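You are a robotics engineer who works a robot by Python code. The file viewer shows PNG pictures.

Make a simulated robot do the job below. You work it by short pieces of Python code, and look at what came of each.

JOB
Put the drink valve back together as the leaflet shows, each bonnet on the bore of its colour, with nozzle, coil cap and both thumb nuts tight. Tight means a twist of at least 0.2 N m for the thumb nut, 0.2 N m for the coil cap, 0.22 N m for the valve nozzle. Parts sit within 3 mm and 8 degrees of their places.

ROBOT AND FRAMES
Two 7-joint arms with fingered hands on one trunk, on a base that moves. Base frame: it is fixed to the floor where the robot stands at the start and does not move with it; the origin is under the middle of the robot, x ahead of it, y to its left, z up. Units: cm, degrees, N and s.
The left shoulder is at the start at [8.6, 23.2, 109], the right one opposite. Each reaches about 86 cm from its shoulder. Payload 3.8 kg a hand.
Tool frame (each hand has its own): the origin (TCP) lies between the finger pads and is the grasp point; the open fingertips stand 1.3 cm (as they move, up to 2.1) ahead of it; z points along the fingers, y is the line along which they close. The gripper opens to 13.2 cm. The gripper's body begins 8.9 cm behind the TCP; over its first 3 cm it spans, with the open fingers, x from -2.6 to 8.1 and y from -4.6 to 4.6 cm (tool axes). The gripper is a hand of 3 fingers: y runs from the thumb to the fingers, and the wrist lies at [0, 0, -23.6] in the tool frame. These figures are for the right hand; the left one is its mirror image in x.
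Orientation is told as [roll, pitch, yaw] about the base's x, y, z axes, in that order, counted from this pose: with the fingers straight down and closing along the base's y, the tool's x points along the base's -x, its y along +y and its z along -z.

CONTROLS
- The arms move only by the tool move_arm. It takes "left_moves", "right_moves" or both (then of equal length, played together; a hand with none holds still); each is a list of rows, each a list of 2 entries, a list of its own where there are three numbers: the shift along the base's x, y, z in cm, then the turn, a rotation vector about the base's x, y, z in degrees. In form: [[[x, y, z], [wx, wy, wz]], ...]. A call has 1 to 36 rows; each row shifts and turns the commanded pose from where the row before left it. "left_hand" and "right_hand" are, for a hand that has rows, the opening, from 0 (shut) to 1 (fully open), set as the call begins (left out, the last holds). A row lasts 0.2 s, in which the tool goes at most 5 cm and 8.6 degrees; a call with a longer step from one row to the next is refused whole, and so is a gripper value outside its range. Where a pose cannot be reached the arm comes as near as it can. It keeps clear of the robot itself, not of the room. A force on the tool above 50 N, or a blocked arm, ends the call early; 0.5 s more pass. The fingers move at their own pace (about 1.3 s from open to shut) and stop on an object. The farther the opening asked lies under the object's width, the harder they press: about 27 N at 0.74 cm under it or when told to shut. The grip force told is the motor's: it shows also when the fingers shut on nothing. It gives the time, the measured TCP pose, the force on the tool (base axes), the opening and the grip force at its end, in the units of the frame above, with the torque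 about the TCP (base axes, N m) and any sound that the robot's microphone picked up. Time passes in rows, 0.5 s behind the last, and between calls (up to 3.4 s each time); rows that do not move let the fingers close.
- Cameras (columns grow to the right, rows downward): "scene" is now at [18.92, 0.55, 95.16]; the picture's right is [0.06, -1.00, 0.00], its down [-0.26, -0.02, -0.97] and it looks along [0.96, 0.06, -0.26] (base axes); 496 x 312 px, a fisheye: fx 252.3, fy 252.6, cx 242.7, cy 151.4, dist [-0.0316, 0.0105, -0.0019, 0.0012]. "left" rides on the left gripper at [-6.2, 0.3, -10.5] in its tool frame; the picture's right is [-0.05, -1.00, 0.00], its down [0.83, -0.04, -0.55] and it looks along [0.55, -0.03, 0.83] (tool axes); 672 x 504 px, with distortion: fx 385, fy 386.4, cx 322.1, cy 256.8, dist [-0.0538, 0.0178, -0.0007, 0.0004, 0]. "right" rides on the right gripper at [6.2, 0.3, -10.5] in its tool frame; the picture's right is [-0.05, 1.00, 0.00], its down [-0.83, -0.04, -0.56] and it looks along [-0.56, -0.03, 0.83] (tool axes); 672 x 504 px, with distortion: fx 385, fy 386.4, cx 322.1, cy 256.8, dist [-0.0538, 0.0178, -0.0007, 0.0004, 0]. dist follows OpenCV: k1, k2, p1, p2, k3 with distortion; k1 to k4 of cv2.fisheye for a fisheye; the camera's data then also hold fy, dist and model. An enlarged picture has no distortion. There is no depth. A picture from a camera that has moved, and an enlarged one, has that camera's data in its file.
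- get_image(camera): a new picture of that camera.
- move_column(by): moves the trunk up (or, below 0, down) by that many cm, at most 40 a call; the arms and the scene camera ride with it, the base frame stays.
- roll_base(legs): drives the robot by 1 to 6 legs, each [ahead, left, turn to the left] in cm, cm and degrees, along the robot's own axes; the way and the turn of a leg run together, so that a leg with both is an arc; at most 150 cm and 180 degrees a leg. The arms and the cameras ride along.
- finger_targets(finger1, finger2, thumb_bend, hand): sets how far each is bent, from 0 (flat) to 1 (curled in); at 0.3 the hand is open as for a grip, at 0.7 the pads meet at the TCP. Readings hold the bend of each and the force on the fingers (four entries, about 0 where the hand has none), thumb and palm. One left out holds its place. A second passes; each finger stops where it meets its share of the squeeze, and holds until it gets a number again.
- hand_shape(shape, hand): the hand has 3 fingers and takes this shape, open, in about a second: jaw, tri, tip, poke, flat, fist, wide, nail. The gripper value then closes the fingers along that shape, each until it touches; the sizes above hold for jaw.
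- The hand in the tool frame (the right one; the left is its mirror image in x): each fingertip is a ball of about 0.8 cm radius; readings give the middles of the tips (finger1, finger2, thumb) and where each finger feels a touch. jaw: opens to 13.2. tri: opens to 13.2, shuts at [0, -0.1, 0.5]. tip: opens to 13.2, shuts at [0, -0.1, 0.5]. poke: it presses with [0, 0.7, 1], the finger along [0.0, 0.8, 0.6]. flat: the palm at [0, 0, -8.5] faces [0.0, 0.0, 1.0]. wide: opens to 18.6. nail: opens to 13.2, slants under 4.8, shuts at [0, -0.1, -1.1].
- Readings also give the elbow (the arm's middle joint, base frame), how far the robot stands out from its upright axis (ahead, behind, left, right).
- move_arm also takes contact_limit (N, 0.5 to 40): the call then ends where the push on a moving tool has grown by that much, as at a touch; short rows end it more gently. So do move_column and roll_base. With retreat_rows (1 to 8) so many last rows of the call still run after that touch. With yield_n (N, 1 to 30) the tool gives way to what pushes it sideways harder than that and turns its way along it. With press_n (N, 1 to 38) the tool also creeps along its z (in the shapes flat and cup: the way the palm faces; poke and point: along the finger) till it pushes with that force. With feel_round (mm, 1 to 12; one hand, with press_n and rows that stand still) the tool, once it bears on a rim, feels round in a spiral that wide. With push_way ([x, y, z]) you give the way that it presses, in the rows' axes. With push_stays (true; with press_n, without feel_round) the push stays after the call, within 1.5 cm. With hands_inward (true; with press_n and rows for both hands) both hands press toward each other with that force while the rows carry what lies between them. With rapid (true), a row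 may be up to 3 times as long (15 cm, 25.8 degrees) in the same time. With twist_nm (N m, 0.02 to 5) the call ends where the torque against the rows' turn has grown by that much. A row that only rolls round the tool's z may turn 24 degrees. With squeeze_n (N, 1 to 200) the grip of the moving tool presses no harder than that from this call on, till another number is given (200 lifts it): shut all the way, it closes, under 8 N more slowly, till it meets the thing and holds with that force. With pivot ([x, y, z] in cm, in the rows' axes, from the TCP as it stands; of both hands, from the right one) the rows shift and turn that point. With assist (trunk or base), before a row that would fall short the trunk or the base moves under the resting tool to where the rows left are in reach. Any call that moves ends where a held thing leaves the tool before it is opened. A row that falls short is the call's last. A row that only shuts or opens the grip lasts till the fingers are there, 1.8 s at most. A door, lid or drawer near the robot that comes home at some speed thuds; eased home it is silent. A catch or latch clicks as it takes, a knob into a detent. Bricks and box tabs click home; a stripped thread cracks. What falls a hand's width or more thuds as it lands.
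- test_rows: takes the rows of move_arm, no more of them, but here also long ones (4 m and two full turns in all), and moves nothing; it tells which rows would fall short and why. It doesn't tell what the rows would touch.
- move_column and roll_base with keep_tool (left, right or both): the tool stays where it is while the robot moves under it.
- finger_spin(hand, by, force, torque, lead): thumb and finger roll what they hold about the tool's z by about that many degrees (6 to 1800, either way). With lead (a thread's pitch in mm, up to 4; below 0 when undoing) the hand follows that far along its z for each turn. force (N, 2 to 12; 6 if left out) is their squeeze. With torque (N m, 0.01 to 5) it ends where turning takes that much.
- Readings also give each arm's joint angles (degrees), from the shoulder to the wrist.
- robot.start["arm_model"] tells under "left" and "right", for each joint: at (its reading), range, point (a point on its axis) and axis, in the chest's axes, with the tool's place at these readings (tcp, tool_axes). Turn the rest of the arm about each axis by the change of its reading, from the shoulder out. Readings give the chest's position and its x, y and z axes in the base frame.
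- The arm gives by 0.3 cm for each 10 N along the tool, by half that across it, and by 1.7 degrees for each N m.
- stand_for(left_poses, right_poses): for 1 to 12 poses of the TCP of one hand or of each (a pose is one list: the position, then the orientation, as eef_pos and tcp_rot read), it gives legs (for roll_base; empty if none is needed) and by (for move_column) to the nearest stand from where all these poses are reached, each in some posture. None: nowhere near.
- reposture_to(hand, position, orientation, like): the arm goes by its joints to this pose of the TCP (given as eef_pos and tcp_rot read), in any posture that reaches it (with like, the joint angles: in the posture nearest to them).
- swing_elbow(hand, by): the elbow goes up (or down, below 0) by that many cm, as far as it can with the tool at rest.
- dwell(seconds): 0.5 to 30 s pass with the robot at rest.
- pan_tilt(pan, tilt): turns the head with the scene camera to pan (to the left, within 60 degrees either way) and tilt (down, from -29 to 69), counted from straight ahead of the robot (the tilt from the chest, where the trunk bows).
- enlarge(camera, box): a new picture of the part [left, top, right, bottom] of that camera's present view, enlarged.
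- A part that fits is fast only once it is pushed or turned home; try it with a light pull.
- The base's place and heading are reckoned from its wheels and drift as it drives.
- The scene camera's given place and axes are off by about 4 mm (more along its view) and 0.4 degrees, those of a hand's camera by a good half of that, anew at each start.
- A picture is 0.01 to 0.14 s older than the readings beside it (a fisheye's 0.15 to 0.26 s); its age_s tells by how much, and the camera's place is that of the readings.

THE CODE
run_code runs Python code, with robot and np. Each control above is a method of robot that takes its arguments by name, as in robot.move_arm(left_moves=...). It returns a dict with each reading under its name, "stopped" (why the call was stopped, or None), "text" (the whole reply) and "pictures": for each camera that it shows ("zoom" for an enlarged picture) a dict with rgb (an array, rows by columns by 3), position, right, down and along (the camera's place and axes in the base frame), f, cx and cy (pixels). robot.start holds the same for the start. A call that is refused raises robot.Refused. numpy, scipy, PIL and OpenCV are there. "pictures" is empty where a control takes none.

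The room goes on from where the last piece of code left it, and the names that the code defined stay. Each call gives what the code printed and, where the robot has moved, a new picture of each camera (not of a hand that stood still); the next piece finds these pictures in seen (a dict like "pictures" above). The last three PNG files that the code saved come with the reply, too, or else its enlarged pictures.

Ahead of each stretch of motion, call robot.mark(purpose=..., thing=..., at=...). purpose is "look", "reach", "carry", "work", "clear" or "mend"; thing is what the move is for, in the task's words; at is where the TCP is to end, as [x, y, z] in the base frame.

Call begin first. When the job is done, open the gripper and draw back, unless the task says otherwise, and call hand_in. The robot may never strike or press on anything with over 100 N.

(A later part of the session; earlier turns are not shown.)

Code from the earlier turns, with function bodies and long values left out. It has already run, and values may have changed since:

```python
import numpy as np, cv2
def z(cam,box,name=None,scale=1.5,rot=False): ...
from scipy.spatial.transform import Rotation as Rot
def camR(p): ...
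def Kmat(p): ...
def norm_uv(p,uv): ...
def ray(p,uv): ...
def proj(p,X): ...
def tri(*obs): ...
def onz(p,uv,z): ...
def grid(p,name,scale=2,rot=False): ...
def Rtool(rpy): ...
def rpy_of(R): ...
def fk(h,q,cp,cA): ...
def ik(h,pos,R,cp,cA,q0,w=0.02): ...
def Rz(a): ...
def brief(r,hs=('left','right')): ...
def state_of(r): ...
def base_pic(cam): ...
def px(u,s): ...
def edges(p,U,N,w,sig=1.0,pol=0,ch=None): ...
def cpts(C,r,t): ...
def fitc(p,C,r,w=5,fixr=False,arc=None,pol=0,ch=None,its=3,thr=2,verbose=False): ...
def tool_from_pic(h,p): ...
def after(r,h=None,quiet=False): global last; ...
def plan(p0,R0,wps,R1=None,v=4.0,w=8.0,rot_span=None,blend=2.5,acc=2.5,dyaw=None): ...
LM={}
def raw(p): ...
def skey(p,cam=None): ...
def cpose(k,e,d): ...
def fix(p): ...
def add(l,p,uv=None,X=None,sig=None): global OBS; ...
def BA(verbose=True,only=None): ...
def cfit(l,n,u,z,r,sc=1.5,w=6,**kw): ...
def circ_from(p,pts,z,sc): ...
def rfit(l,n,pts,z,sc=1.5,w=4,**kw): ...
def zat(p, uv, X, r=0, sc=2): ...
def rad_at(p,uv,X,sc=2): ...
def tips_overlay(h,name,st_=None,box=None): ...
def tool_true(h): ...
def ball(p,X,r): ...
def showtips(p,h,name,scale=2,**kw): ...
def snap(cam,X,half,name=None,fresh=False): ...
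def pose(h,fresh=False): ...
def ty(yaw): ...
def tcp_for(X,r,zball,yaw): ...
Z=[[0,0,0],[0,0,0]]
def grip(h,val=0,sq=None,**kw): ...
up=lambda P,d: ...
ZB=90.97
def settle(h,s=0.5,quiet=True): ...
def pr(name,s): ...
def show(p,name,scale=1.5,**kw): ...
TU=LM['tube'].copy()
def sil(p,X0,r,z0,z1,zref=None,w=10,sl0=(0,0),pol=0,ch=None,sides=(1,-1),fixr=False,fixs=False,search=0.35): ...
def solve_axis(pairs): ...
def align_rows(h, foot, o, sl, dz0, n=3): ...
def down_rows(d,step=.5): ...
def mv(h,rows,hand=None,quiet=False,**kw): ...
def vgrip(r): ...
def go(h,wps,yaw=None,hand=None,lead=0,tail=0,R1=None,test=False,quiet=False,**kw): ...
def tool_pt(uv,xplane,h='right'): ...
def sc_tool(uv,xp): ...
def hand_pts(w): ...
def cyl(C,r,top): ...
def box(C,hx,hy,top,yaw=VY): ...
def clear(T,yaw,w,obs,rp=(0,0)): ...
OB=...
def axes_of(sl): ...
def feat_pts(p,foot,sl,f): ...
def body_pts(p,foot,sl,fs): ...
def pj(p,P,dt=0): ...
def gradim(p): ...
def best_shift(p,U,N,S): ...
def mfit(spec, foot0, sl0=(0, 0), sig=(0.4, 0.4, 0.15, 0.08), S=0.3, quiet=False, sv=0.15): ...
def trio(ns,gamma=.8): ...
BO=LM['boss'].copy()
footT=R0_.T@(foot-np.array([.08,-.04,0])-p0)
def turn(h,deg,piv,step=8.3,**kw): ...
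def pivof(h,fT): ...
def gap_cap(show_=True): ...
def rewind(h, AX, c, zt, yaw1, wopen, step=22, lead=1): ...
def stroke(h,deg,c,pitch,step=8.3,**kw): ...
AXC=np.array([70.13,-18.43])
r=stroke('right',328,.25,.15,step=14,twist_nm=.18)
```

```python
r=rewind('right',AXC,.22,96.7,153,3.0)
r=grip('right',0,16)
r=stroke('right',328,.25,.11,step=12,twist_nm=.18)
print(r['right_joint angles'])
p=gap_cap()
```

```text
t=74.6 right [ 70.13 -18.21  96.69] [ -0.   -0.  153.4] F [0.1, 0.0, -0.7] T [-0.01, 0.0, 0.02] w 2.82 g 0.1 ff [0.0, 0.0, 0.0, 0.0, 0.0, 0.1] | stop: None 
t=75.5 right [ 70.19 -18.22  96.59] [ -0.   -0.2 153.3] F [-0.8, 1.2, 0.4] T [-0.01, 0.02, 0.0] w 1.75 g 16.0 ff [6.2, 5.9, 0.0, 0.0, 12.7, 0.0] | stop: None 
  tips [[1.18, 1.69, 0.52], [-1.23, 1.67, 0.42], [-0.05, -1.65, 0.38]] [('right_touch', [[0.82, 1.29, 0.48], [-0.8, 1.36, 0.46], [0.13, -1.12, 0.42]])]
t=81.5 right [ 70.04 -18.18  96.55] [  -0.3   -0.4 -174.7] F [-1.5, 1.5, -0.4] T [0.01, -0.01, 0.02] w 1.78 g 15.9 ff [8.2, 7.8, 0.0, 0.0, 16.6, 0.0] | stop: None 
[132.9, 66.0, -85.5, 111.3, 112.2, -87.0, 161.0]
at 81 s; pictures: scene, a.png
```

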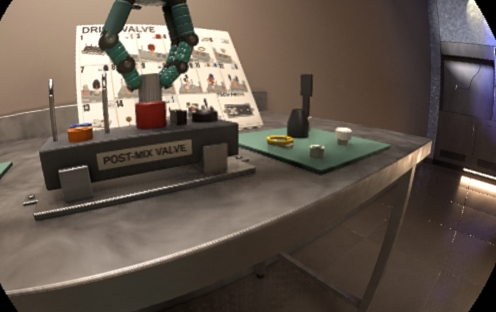

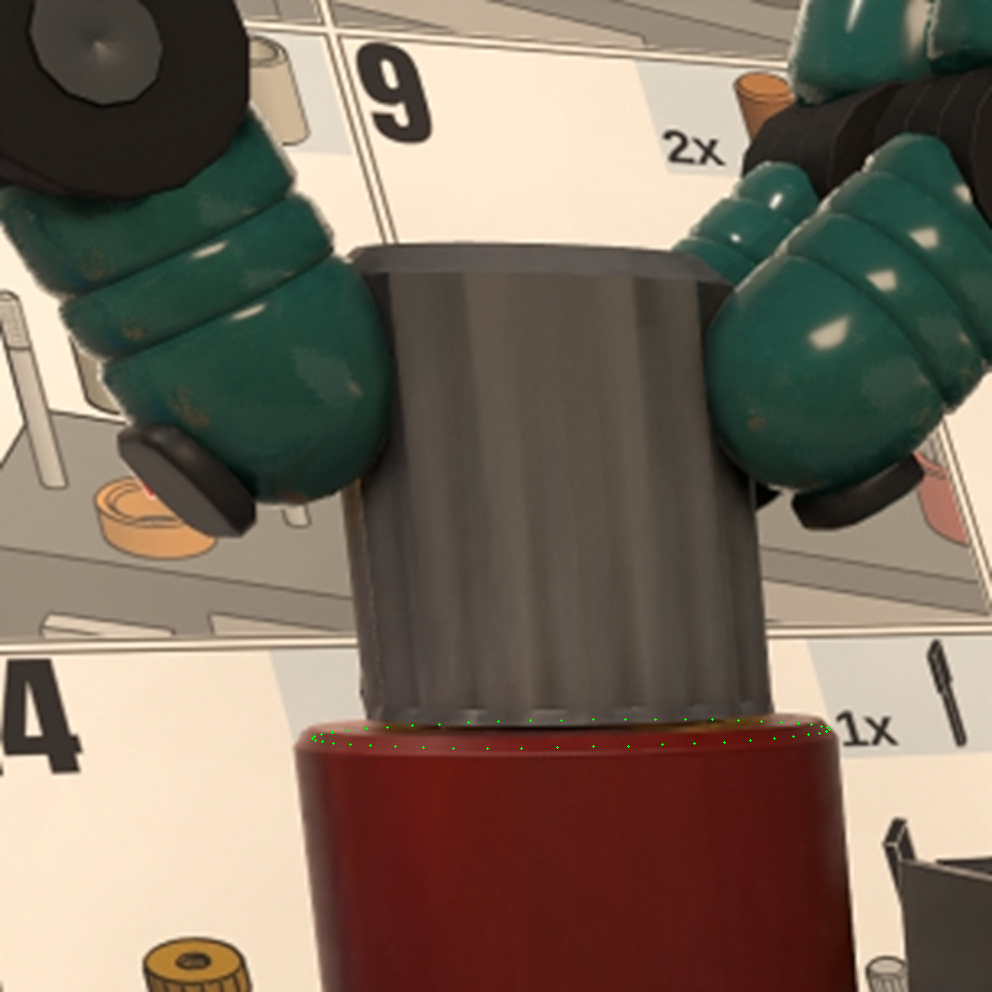

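```python
r=rewind('right',AXC,.22,96.55,12,3.0)
r=grip('right',0,24)
r=stroke('right',160,.25,.12,step=4.5,twist_nm=.26)
r=after(robot.dwell(seconds=.6),'right')
p=gap_cap()
```

```text
t=85.1 right [ 70.21 -18.64  96.72] [ 0.2  0.4 12.3] F [-0.2, 0.1, -0.4] T [0.0, -0.02, 0.01] w 3.07 g 0.1 ff [0.0, 0.1, 0.0, 0.0, 0.1, 0.0] | stop: None 
t=86.2 right [ 70.25 -18.69  96.62] [ 0.2  0.4 11.9] F [-0.1, 0.8, 0.0] T [0.02, 0.01, 0.01] w 1.95 g 16.5 ff [6.8, 7.2, 0.1, 0.0, 12.5, 0.0] | stop: None 
  tips [[1.3, 1.76, 0.5], [-1.19, 1.78, 0.42], [-0.02, -1.72, 0.29]] [('right_touch', [[0.97, 1.25, 0.5], [-0.93, 1.25, 0.35], [-0.01, -1.11, 0.15]])]
t=94.2 right [ 70.04 -18.18  96.65] [   0.4    0.2 -147.3] F [-0.7, 0.9, -1.3] T [-0.01, 0.01, 0.16] w 1.88 g 23.8 ff [13.7, 11.8, 0.0, 0.1, 22.5, 0.1] | stop: None 
t=94.8 right [ 70.03 -18.17  96.66] [   0.4    0.2 -147.3] F [-0.2, 0.2, -2.2] T [-0.04, -0.03, 0.15] w 1.88 g 24.1 ff [13.7, 12.2, 0.0, 0.0, 22.4, 0.0] | stop: None
at 95 s; pictures: scene, right, a.png
```

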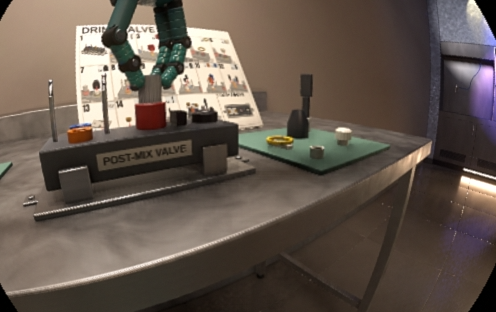

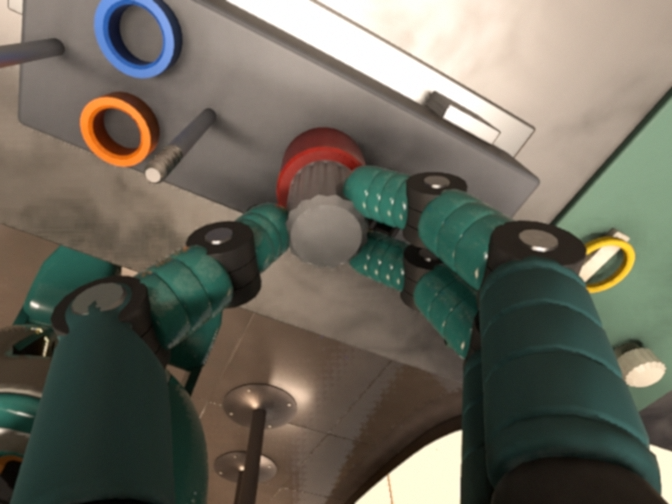

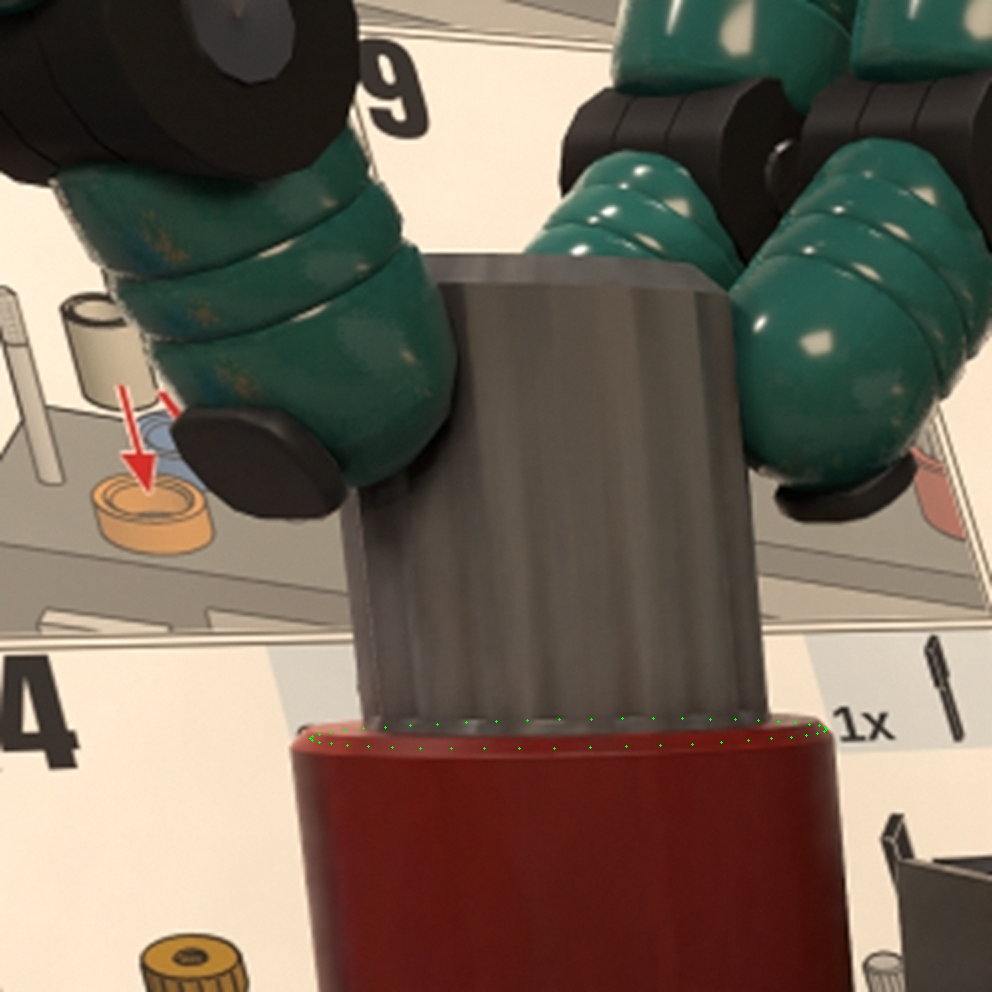

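```python
print(r['right_joint angles'],r["right joints allow a turn about the tool's z of"])
r=stroke('right',14,.25,0,step=2.5,twist_nm=.15)
r=after(robot.dwell(seconds=.6),'right')
```

```text
Traceback (most recent call last):
  File "code50", line 2, in <module>
    print(r['right_joint angles'],r["right joints allow a turn about the tool's z of"])
                                  ~^^^^^^^^^^^^^^^^^^^^^^^^^^^^^^^^^^^^^^^^^^^^^^^^^^^
KeyError: "right joints allow a turn about the tool's z of"
at 95 s; pictures: none, as the robot has not moved
```

```python
print(r['right_joint angles'])
r=stroke('right',15,.25,0,step=2.5,twist_nm=.15)
r=after(robot.dwell(seconds=.6),'right')
```

```text
[131.8, 65.8, -83.8, 111.9, 111.0, -88.0, 134.6]
t=96.7 right [ 70.06 -18.23  96.68] [   0.1    0.1 -162.1] F [-3.1, 1.3, -0.4] T [-0.02, 0.04, 0.31] w 1.91 g 24.2 ff [16.3, 10.6, 0.1, 0.0, 23.7, 0.0] | stop: None 
t=97.3 right [ 70.06 -18.23  96.68] [   0.1    0.1 -162.1] F [-2.6, 2.5, -0.5] T [-0.01, 0.02, 0.3] w 1.91 g 23.8 ff [16.5, 10.6, 0.0, 0.0, 23.6, 0.0] | stop: None
at 97 s; pictures: scene, right
```

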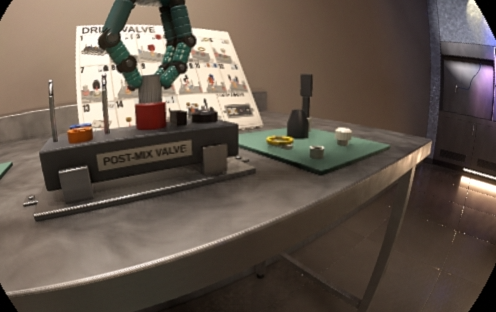

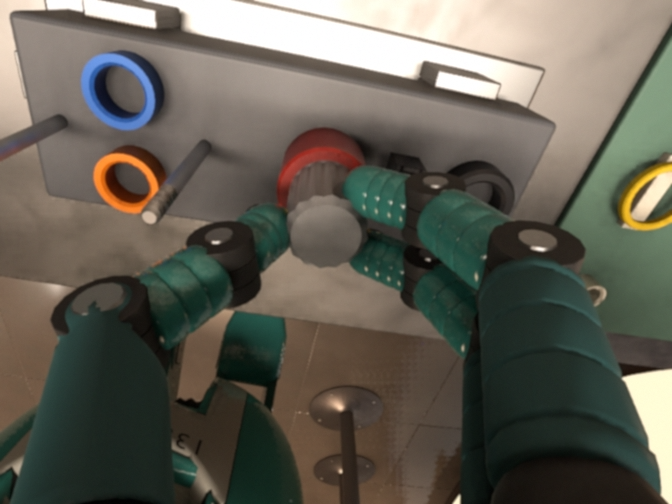

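```python
p0,R0_=pose('right')
robot.mark(purpose='clear',thing='coil cap',at=up(p0,2.6).round(1).tolist())
r=go('right',[up(p0,2.6)],hand=3.1/13.2,lead=2,v=1.6,acc=1)
p0,R0_=pose('right'); OR=LM['oring'].copy(); YR=-176.3
T=tcp_for(OR,2.15,86.85,YR); print(T,vgrip(2.15))
robot.mark(purpose='reach',thing='O-ring',at=T.round(1).tolist())
r=go('right',[[71,-29,99.3],up(T,7),up(T,2.2)],yaw=YR,hand=5.5/13.2,v=2.6,tail=1)
p=snap('right',OR,3.4,'R9'); c=fitc(p,OR,2.08,w=12);c2=fitc(p,c[0],1.78,w=6); print(c,c2,OR); show(p,'a.png',circ=[c[:2],c2[:2]])
p=snap('scene',up(TU,0),4,'t'); show(p,'b.png',2)
```

```text
t=99.9 right [ 70.08 -18.32  99.29] [   0.2    0.1 -162.8] F [-0.6, -0.4, -0.1] T [-0.03, -0.02, -0.02] w 3.13 g 0.0 ff [0.0, 0.1, 0.0, 0.0, 0.0, 0.0] | stop: None 
[ 72.059 -38.434  87.3  ] (np.float64(0.16595454624371442), np.float64(3.968090907512571))
t=102.8 right [ 72.1  -38.26  89.49] [  -0.     0.1 -176.2] F [-0.3, -0.1, 0.1] T [0.0, 0.01, -0.01] w 5.5 g 0.1 ff [0.0, 0.1, 0.0, 0.1, 0.0, 0.1] | stop: None 
(array([ 72.083, -38.546,  87.015]), 2.152, 0.95) (array([ 72.039, -38.484,  87.015]), 1.756, 0.58) [ 72.069 -38.599  87.015]
at 103 s; pictures: scene, right, a.png, b.png
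```

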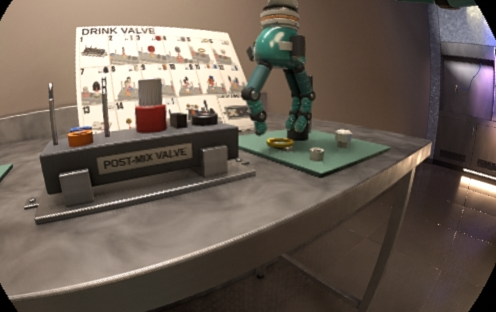

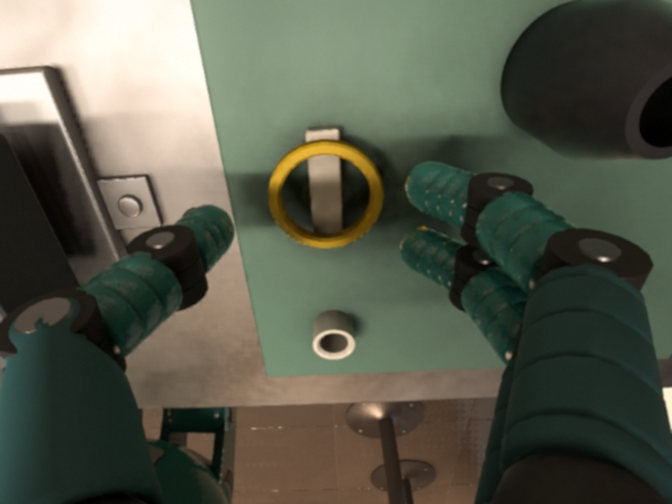

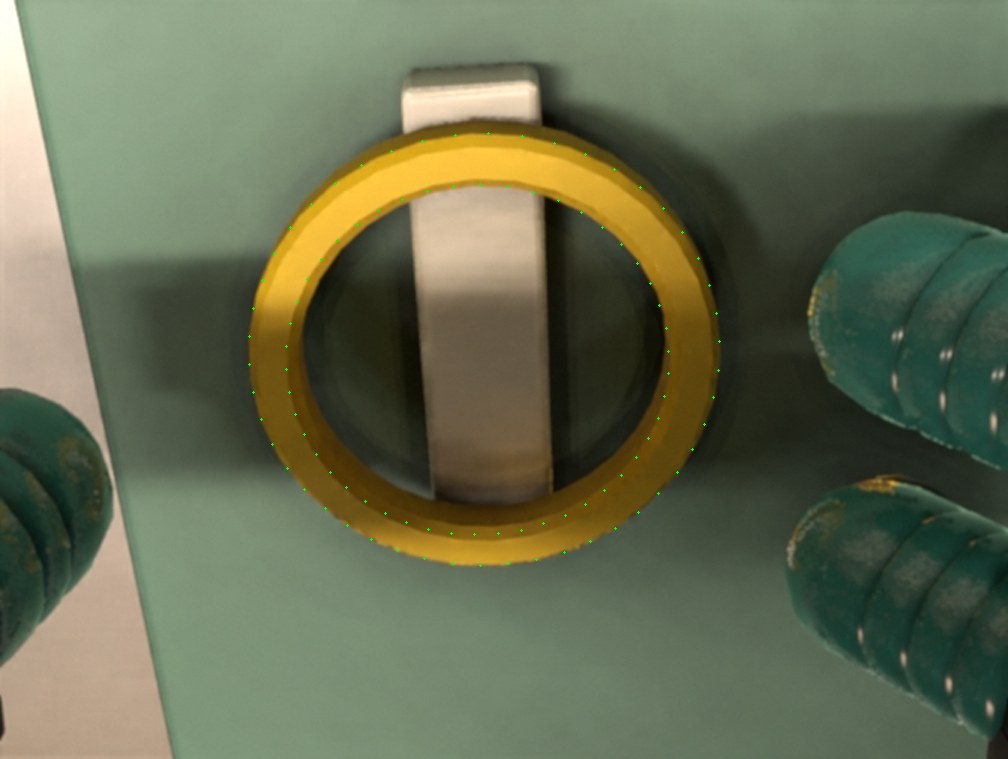

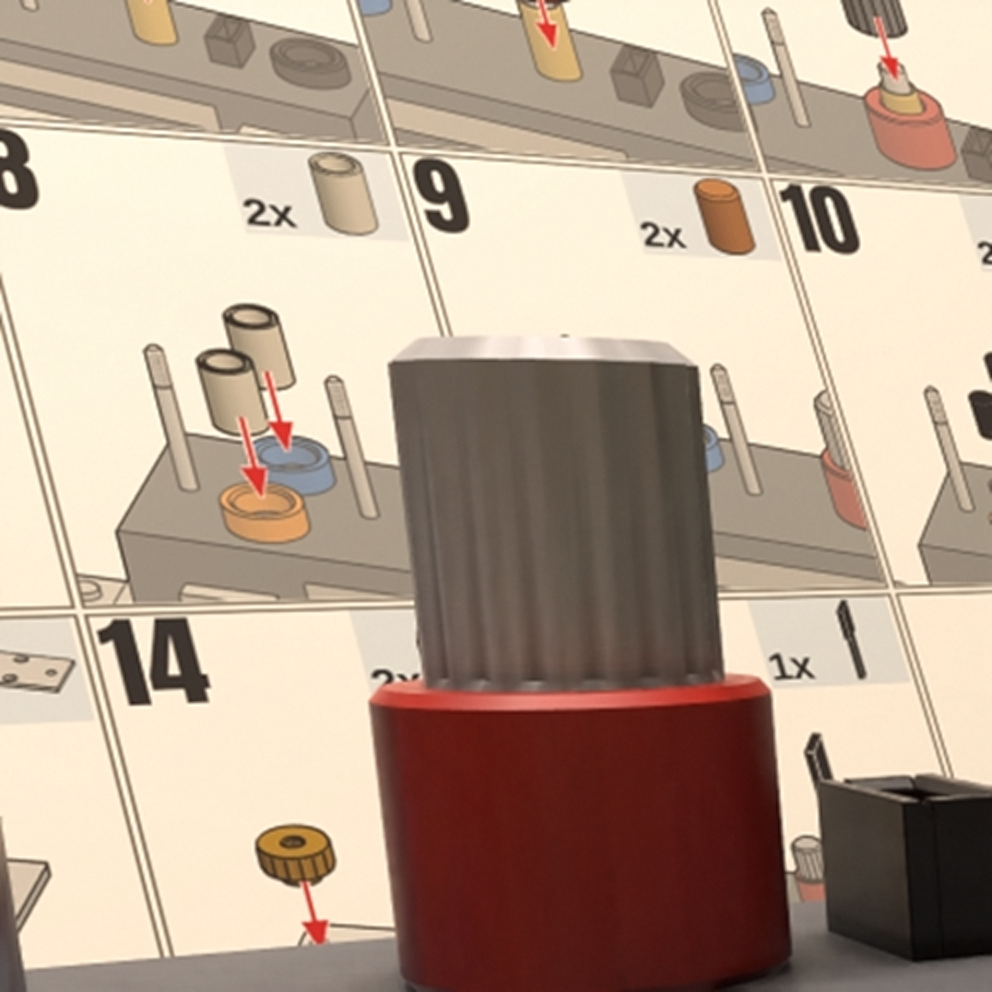

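```python
T=tcp_for([72.07,-38.55,0],2.15,86.82,YR)
r=go('right',[T],yaw=YR,v=.45,acc=1,contact_limit=2)
r=grip('right',0,5)
r=after(robot.dwell(seconds=.5),'right',quiet=True)
p=snap('right',OR,3.4,'t'); showtips(p,'right','a.png',1.5)
p=snap('scene',OR,5,'t2'); show(p,'b.png',2)
```

```text
t=104.4 right [ 72.13 -38.41  87.3 ] [  -0.2    0.1 -176.2] F [-0.3, 0.6, -0.1] T [0.02, -0.02, 0.0] w 5.5 g 0.0 ff [0.0, 0.0, 0.0, 0.0, 0.1, 0.0] | stop: None 
t=105.9 right [ 72.14 -38.39  87.3 ] [  -0.2    0.1 -176.2] F [-0.5, 0.2, -0.6] T [-0.01, -0.01, 0.01] w 3.72 g 4.8 ff [2.9, 2.3, 0.0, 0.0, 5.1, 0.0] | stop: None 
  tips [[1.14, 2.66, 0.48], [-1.24, 2.54, 0.48], [0.0, -2.83, 0.42]] [('right_touch', [[0.86, 2.06, 0.55], [-0.82, 2.09, 0.53], [-0.16, -2.11, 0.41]])]
at 106 s; pictures: scene, right, a.png, b.png
```

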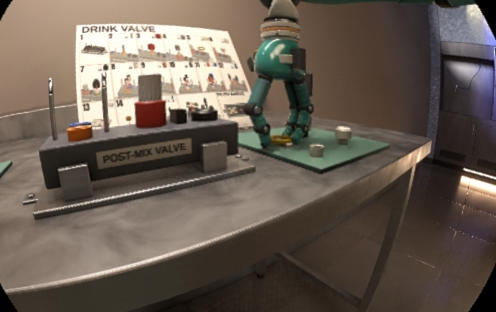

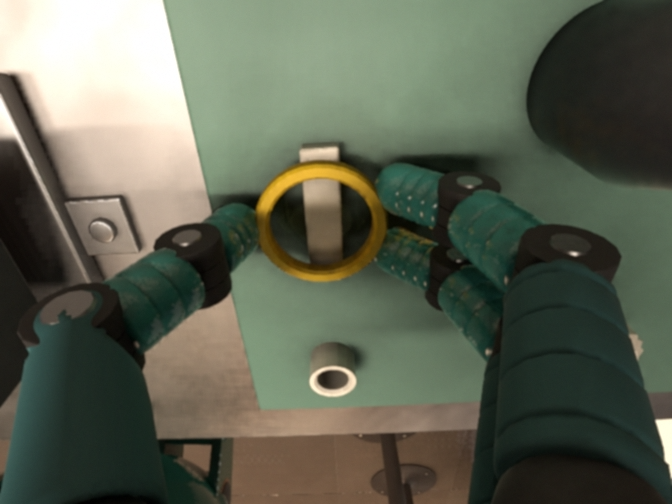

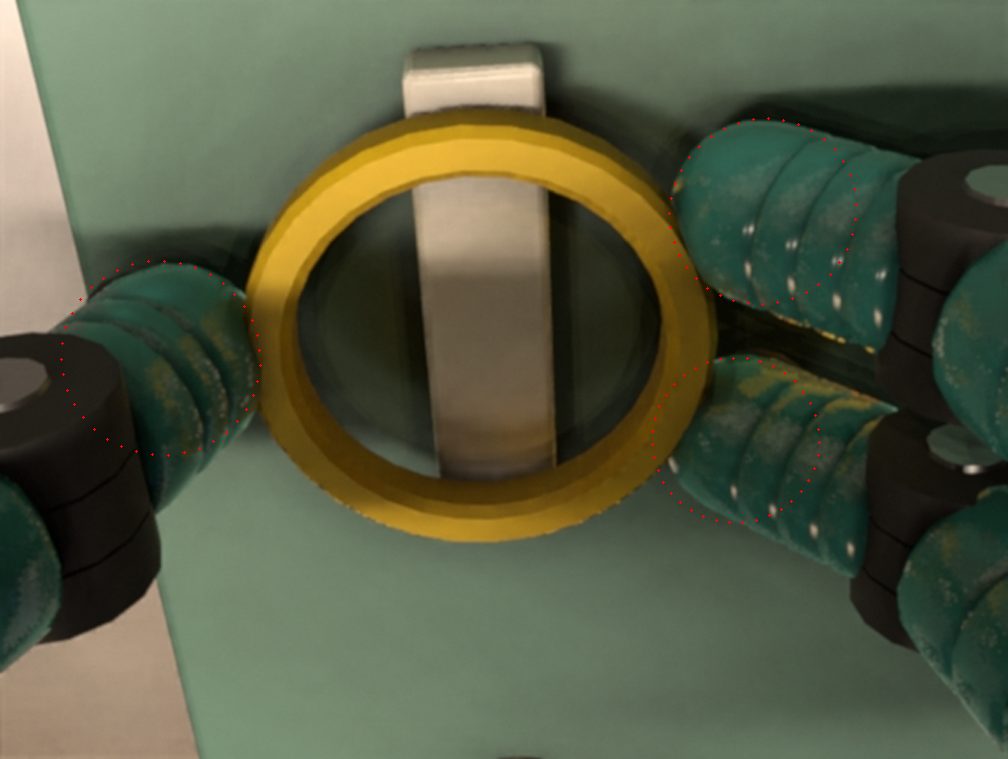

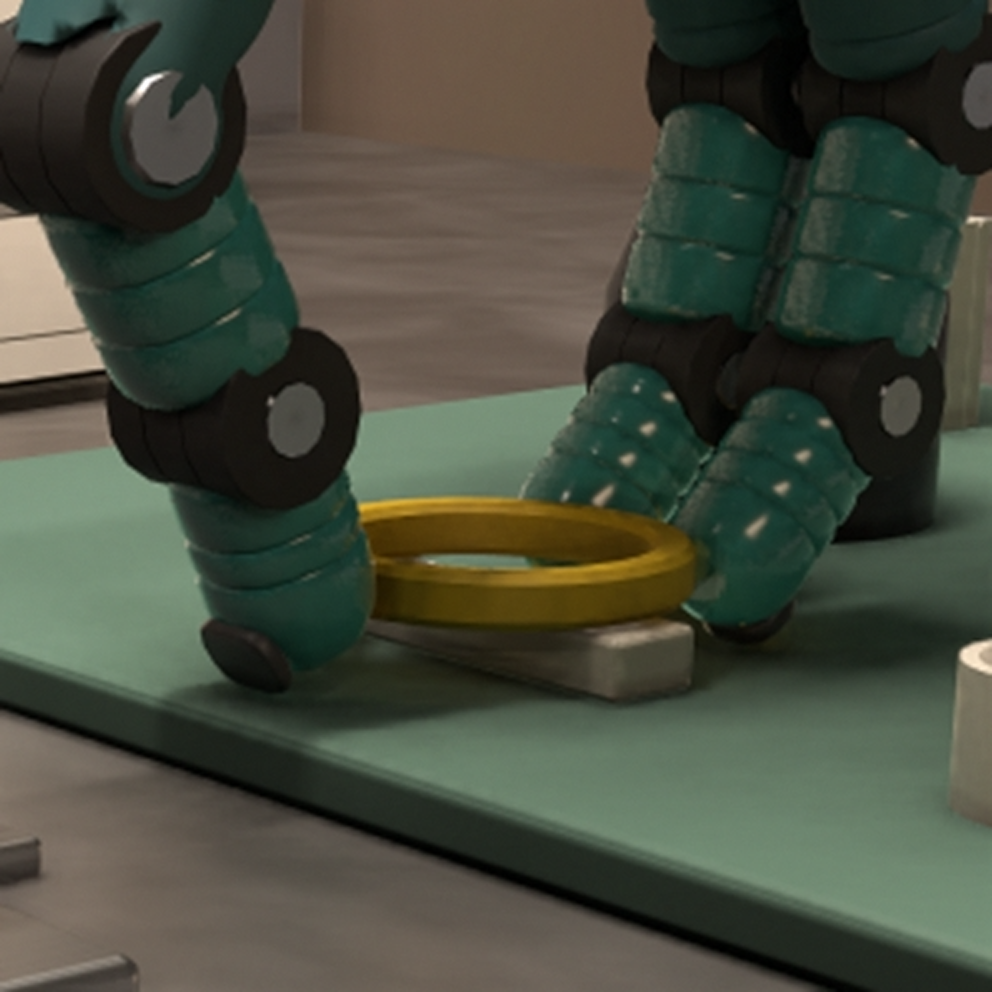

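```python
OB['body']=box([70.0,-16.9],3.6,11.1,ZB); OB['boss']=cyl(BO,1.64,92.05)
OB['nozzle']=cyl(LM['nozzle'],2.1,91); OB['lever']=cyl([79.5,-53.5],1.5,98.3)
def path_clear(h,wps,yaw,w,obs=None,**kw):
    p,R=pose(h); rows=plan(p,R,wps,Rtool([0,0,yaw]),**kw); y=rpy_of(R)[2]; out=[]
    for d,rv in rows:
        for k in(.5,.5): p=p+np.array(d)*k; y+=rv[2]*k; out.append(clear(p,y,w,obs or OB)+(p.round(1).tolist(),round(y)))
    print(len(rows),'rows; min clearance',min(out,key=lambda a:a[0]))
p0,_=pose('right'); YB=-86.3
H=np.array([BO[0]-.1,BO[1],93.35])-.14*ty(YB)
W_=[up(p0,6.8),[70.8,-29,95.3],up(H,1.2),H]; kw=dict(v=2.2,rot_span=(0,2),blend=2)
path_clear('right',W_,YB,3.8,**kw)
robot.mark(purpose='carry',thing='O-ring round the nozzle boss',at=[round(H[0],1),round(H[1],1),92.4])
r=go('right',W_,yaw=YB,tail=2,**kw)
for c_,n,hs in(('scene','S10',4),('right','R10',3.2)): snap(c_,up(BO,.3),hs,n)
BB=np.array([BO[0],BO[1],ZB])
trio(['S10','R10'])
```

```text
16 rows; min clearance (0.56, 'boss', [70.4, -25.2, 93.3], -86)
t=110.1 right [ 70.47 -25.15  93.41] [  0.5   0.1 -86.6] F [-0.5, -0.8, 0.8] T [0.01, 0.0, -0.02] w 3.68 g 4.9 ff [2.8, 2.5, 0.1, 0.2, 5.1, 0.1] | stop: None
at 110 s; pictures: scene, right, a.png, b.png
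```

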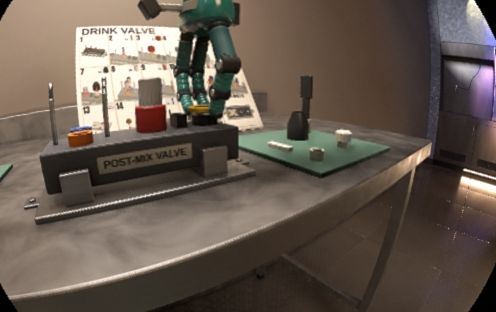

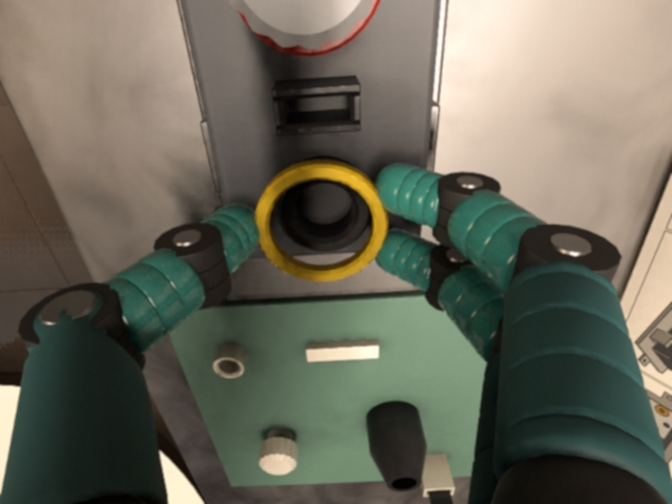

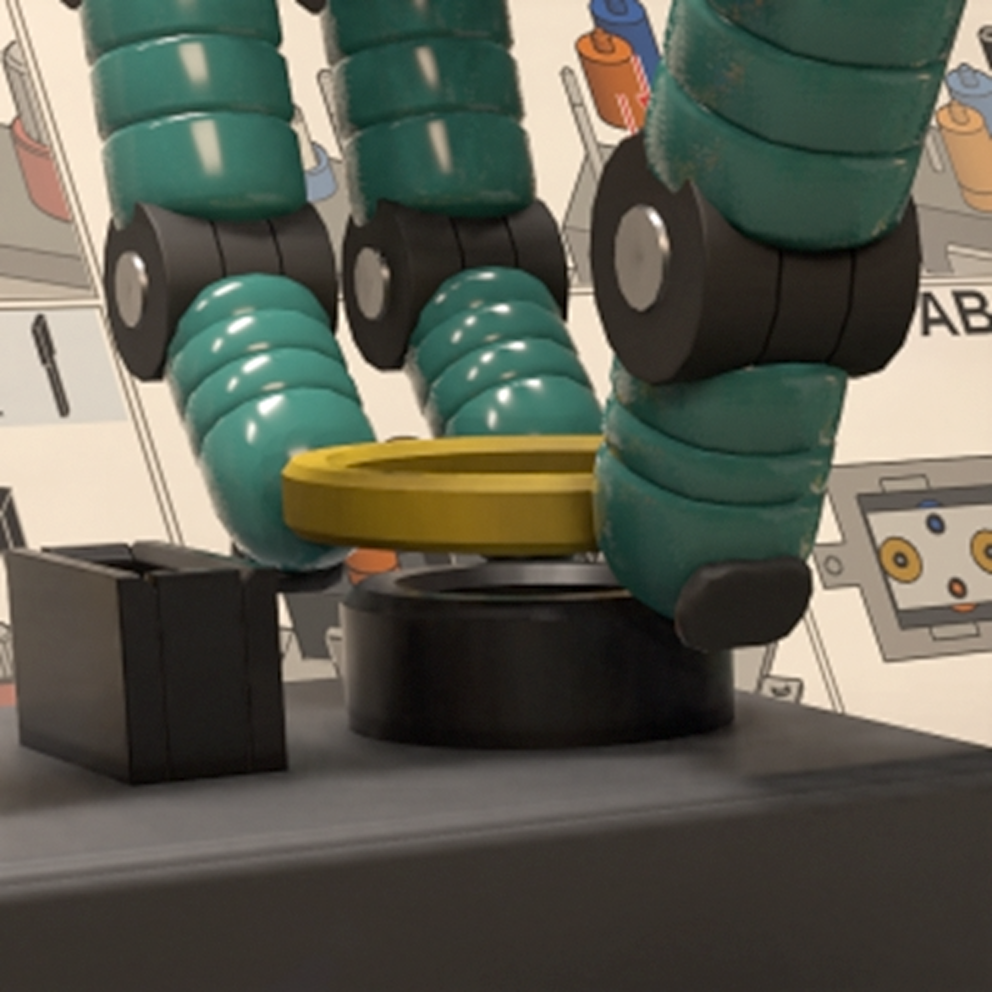

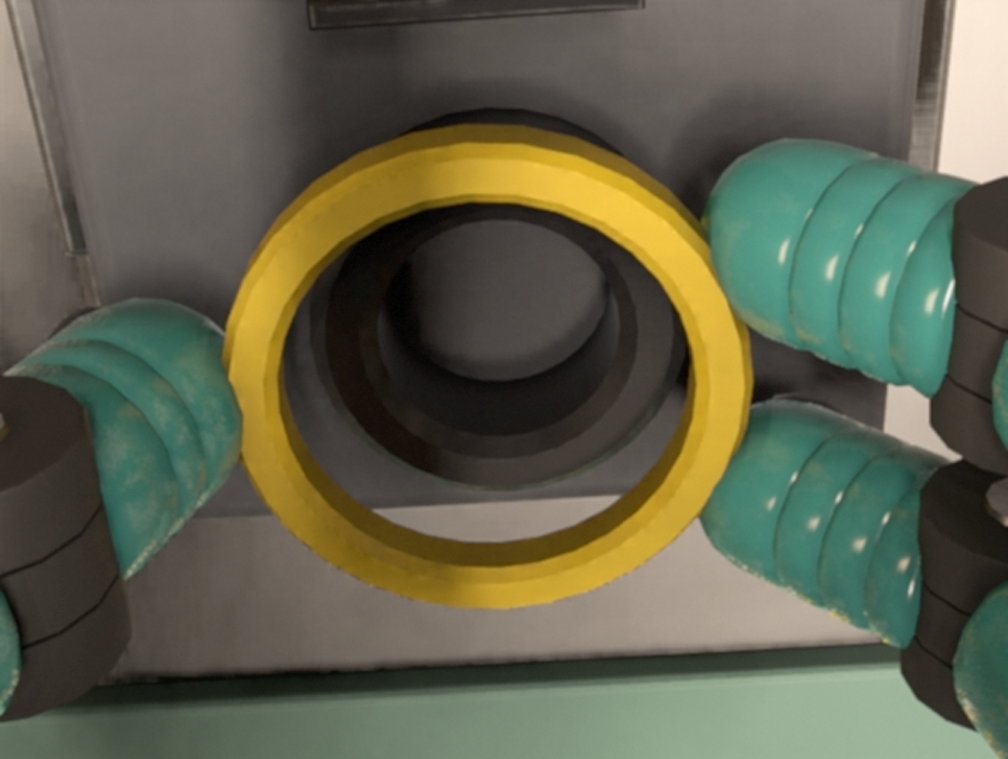

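```python
spec={'S10':{'part':[('s',2.15,.1,.42,(-1,)),('c',0.02,2.13,[(-85,5)]),('c',.52,2.08,[(170,270)])],'ref':[(BB,[('s',1.635,.1,.6),('c',0,1.635,[(-80,80)])])]},
'R10':{'part':[('c',.46,2.15,[(110,250)]),('c',.05,2.15,[(-50,40)]),('c',.46,1.69,[(-60,60)]),('c',.05,1.69,[(130,230)])],'ref':[(BB,[('c',0,1.635,[(-25,25)]),('c',0,1.045,[(0,360)])])]}}
foot,sl=mfit(spec,[70.6,-25.2,92.6],(0,0),S=.25); print(foot-BO)
snap('right',[79.5,-53,87],4,'R10l');snap('right',LM['nozzle'],4,'R10n');snap('right',[67.25,-49.1,88.5],3.5,'R10d')
trio(['S10','R10','R10l'],gamma=.6)
```

```text
foot [ 70.604 -25.119  92.71 ] +- [0.01 0.01 0.01] tilt [-0.28  0.03] +- [0.2 0.3]
 q [('S10', 'part', 0.81), ('S10', 'ref', 1.0), ('R10', 'part', 0.74), ('R10', 'ref', 0.46)] dcam [[-0.08, -0.0, 0.01], [0.01, -0.0, -0.03]]
[-0.052  0.117  0.678]
at 110 s; pictures: a.png, b.png, c.png
```

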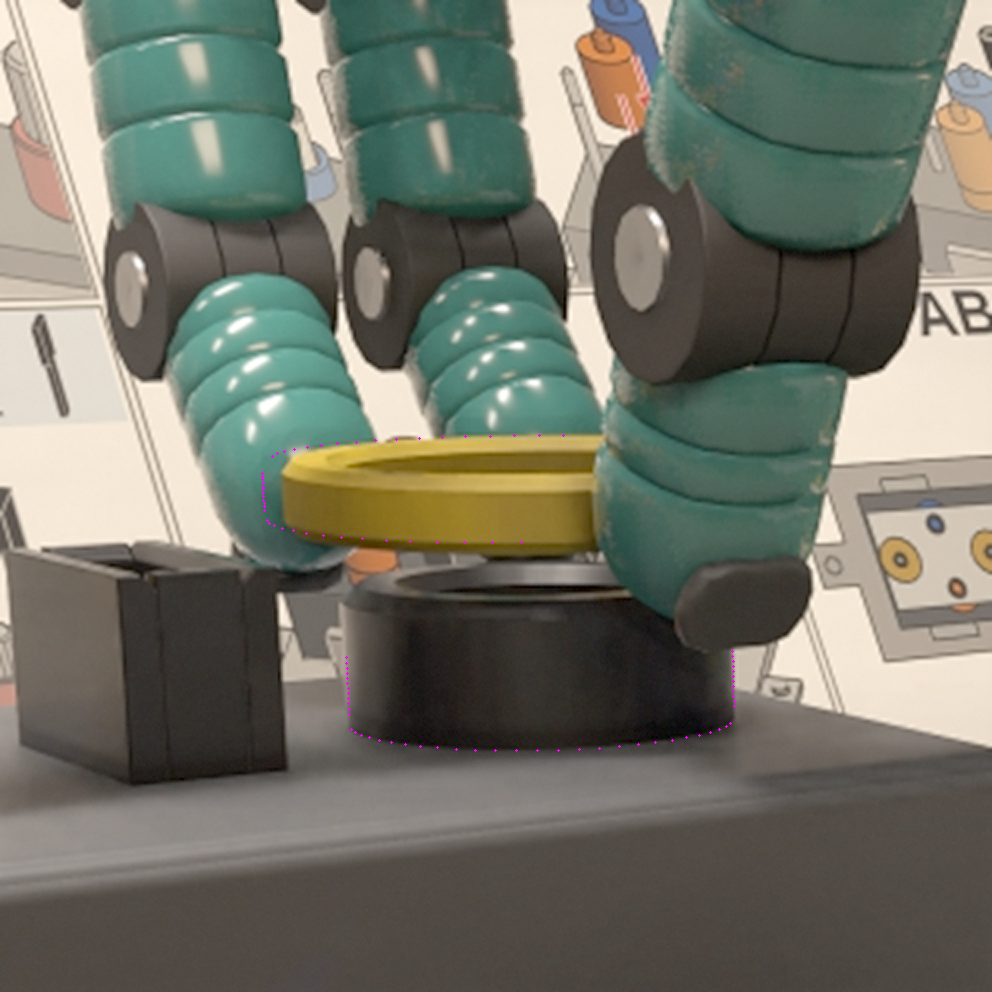

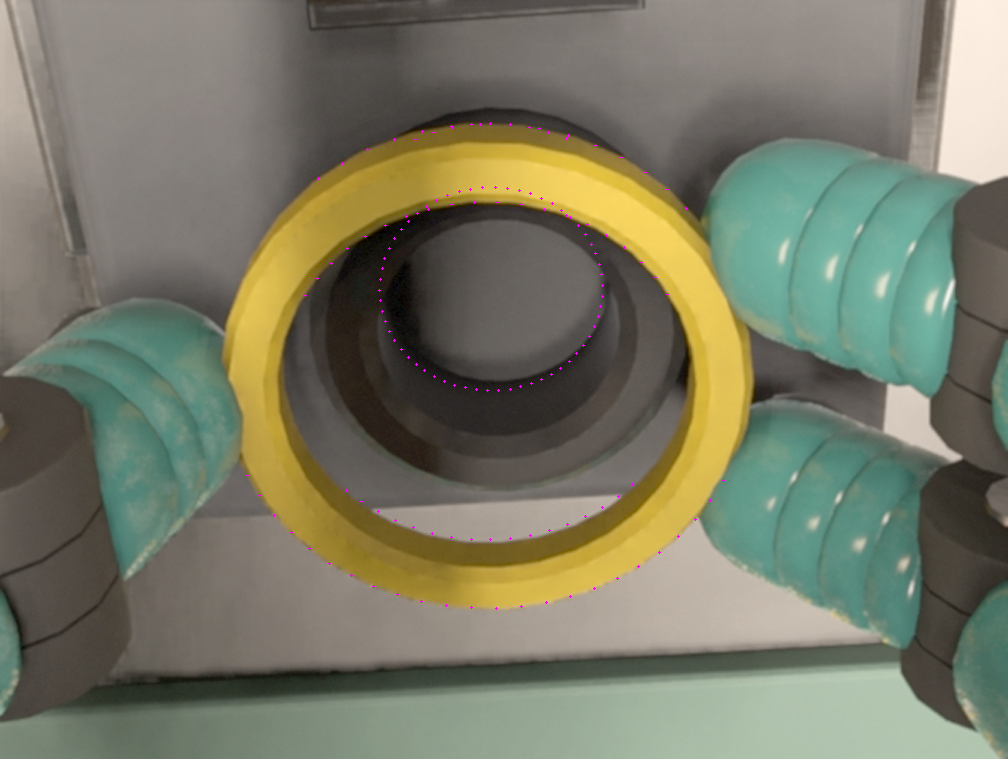

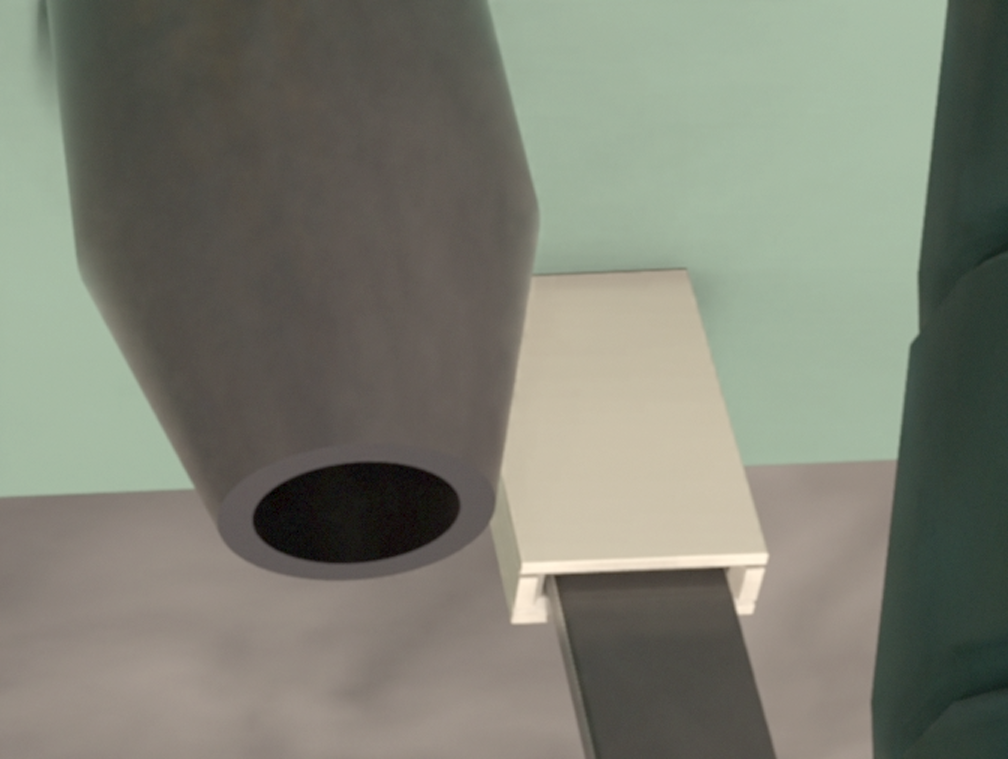

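```python
spec={'S10':{'part':[('s',2.15,.1,.42,(-1,)),('c',0.06,2.15,[(-88,5)]),('c',.52,2.08,[(170,265)])],'ref':[(BB,[('s',1.635,.1,.6),('c',0,1.635,[(-80,80)])])]},
'R10':{'part':[('c',.46,2.15,[(120,240)]),('c',.06,2.15,[(-50,40)]),('c',.46,1.69,[(-60,60)]),('c',.06,1.69,[(130,230)])],'ref':[(BB,[('c',0,1.045,[(95,265)]),('c',.9,1.045,[(-40,40),(120,240)]),('c',0,1.635,[(-20,20)])])]}}
foot,sl=mfit(spec,[70.55,-25.27,92.62],(0,0),S=.16,sig=(.3,.3,.1,.02)); print(foot-BO)
trio(['S10','R10'],gamma=.6)
```

```text
foot [ 70.549 -25.249  92.686] +- [0.01 0.01 0.01] tilt [-0.89  0.31] +- [0.2 0.3]
 q [('S10', 'part', 0.95), ('S10', 'ref', 1.0), ('R10', 'part', 0.88), ('R10', 'ref', 0.36)] dcam [[-0.1, 0.01, 0.01], [-0.05, -0.13, -0.06]]
[-0.106 -0.013  0.654]
at 110 s; pictures: a.png, b.png
```

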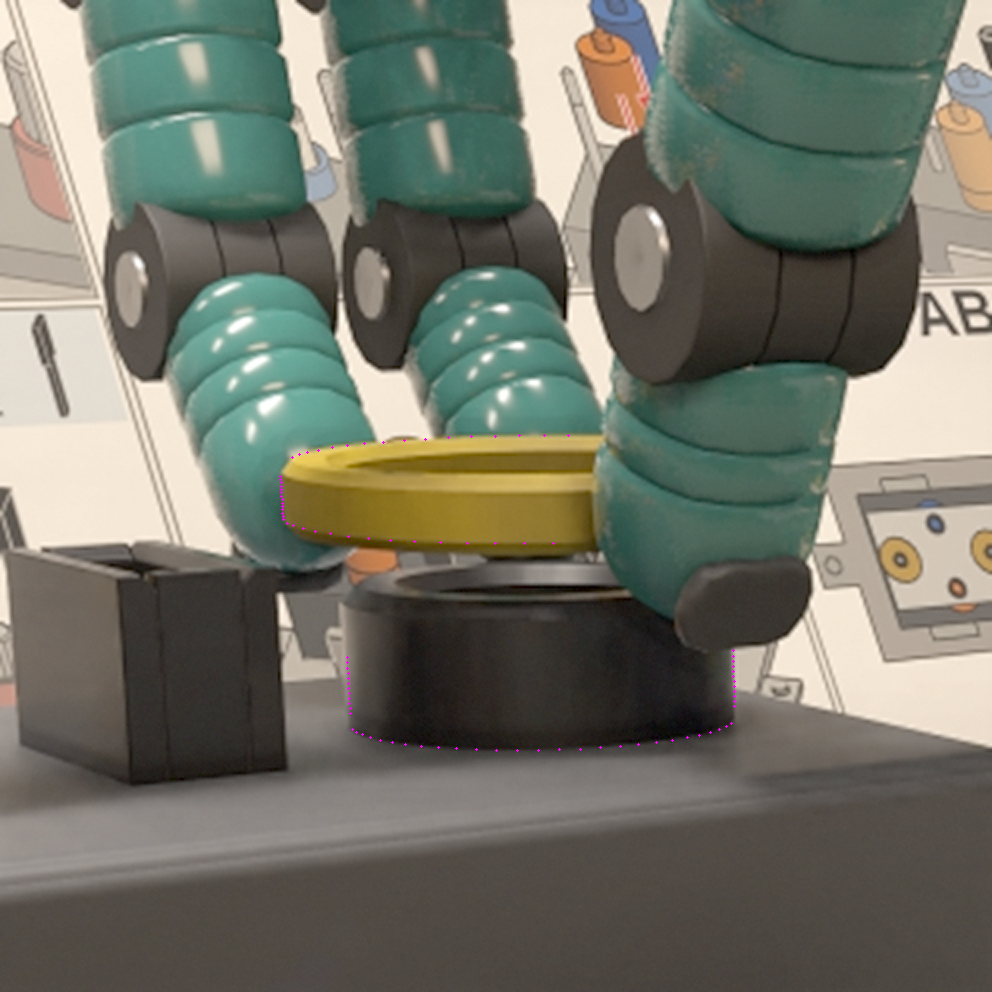

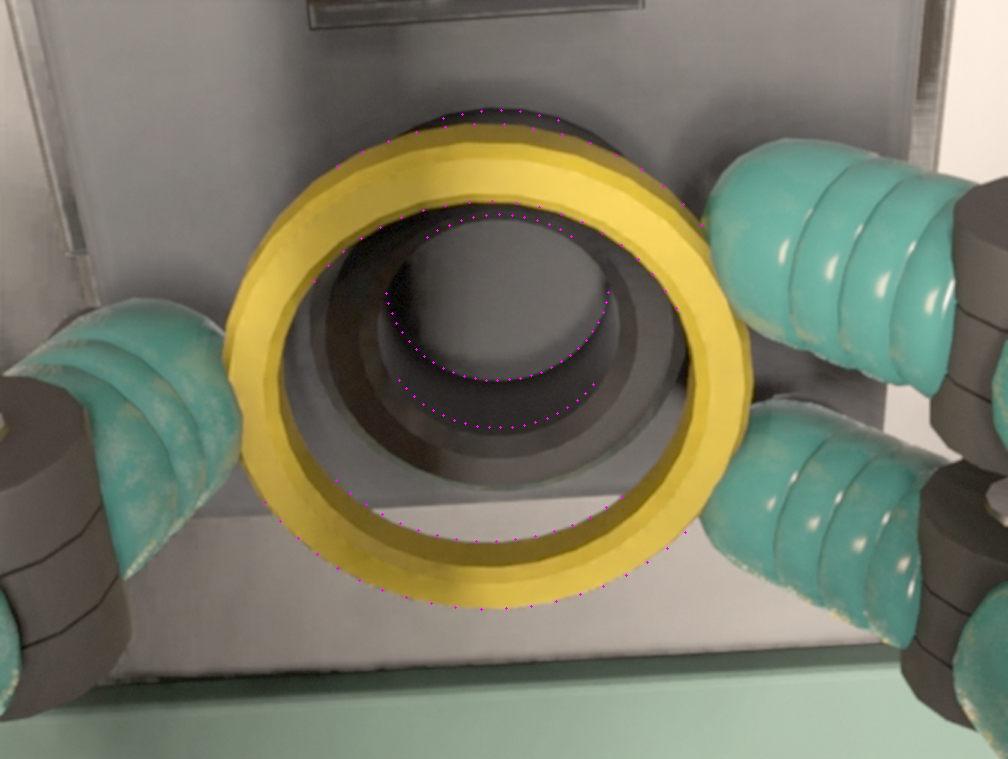

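```python
o=(foot-BO)[:2]; z0=pose('right')[0][2]
rows=align_rows('right',foot,o,sl*.5,.35,2)+down_rows(.85,.15)
r=mv('right',rows,contact_limit=2); print(z0-pose('right')[0][2])
r=after(robot.dwell(seconds=.5),'right')
p=snap('scene',BO,3.5,'t'); show(p,'a.png',2,gamma=.7)
```

```text
t=112.3 right [ 70.62 -25.27  92.44] [  0.    0.4 -86.6] F [0.7, 0.3, 1.0] T [0.0, 0.0, 0.02] w 3.68 g 4.9 ff [3.7, 2.7, 0.0, 0.0, 5.3, 0.0] | stop: stopped in row 8 (right hand): the force on the tool changed by as much as was asked; the commanded pose now lies on the row's line, as far along as the tool got 
0.9717540842498522
t=112.8 right [ 70.62 -25.26  92.44] [  0.    0.4 -86.6] F [0.0, -0.6, 1.2] T [0.03, -0.02, 0.01] w 3.68 g 5.8 ff [3.6, 2.6, 0.0, 0.0, 5.3, 0.0] | stop: None
at 113 s; pictures: scene, right, a.png
```

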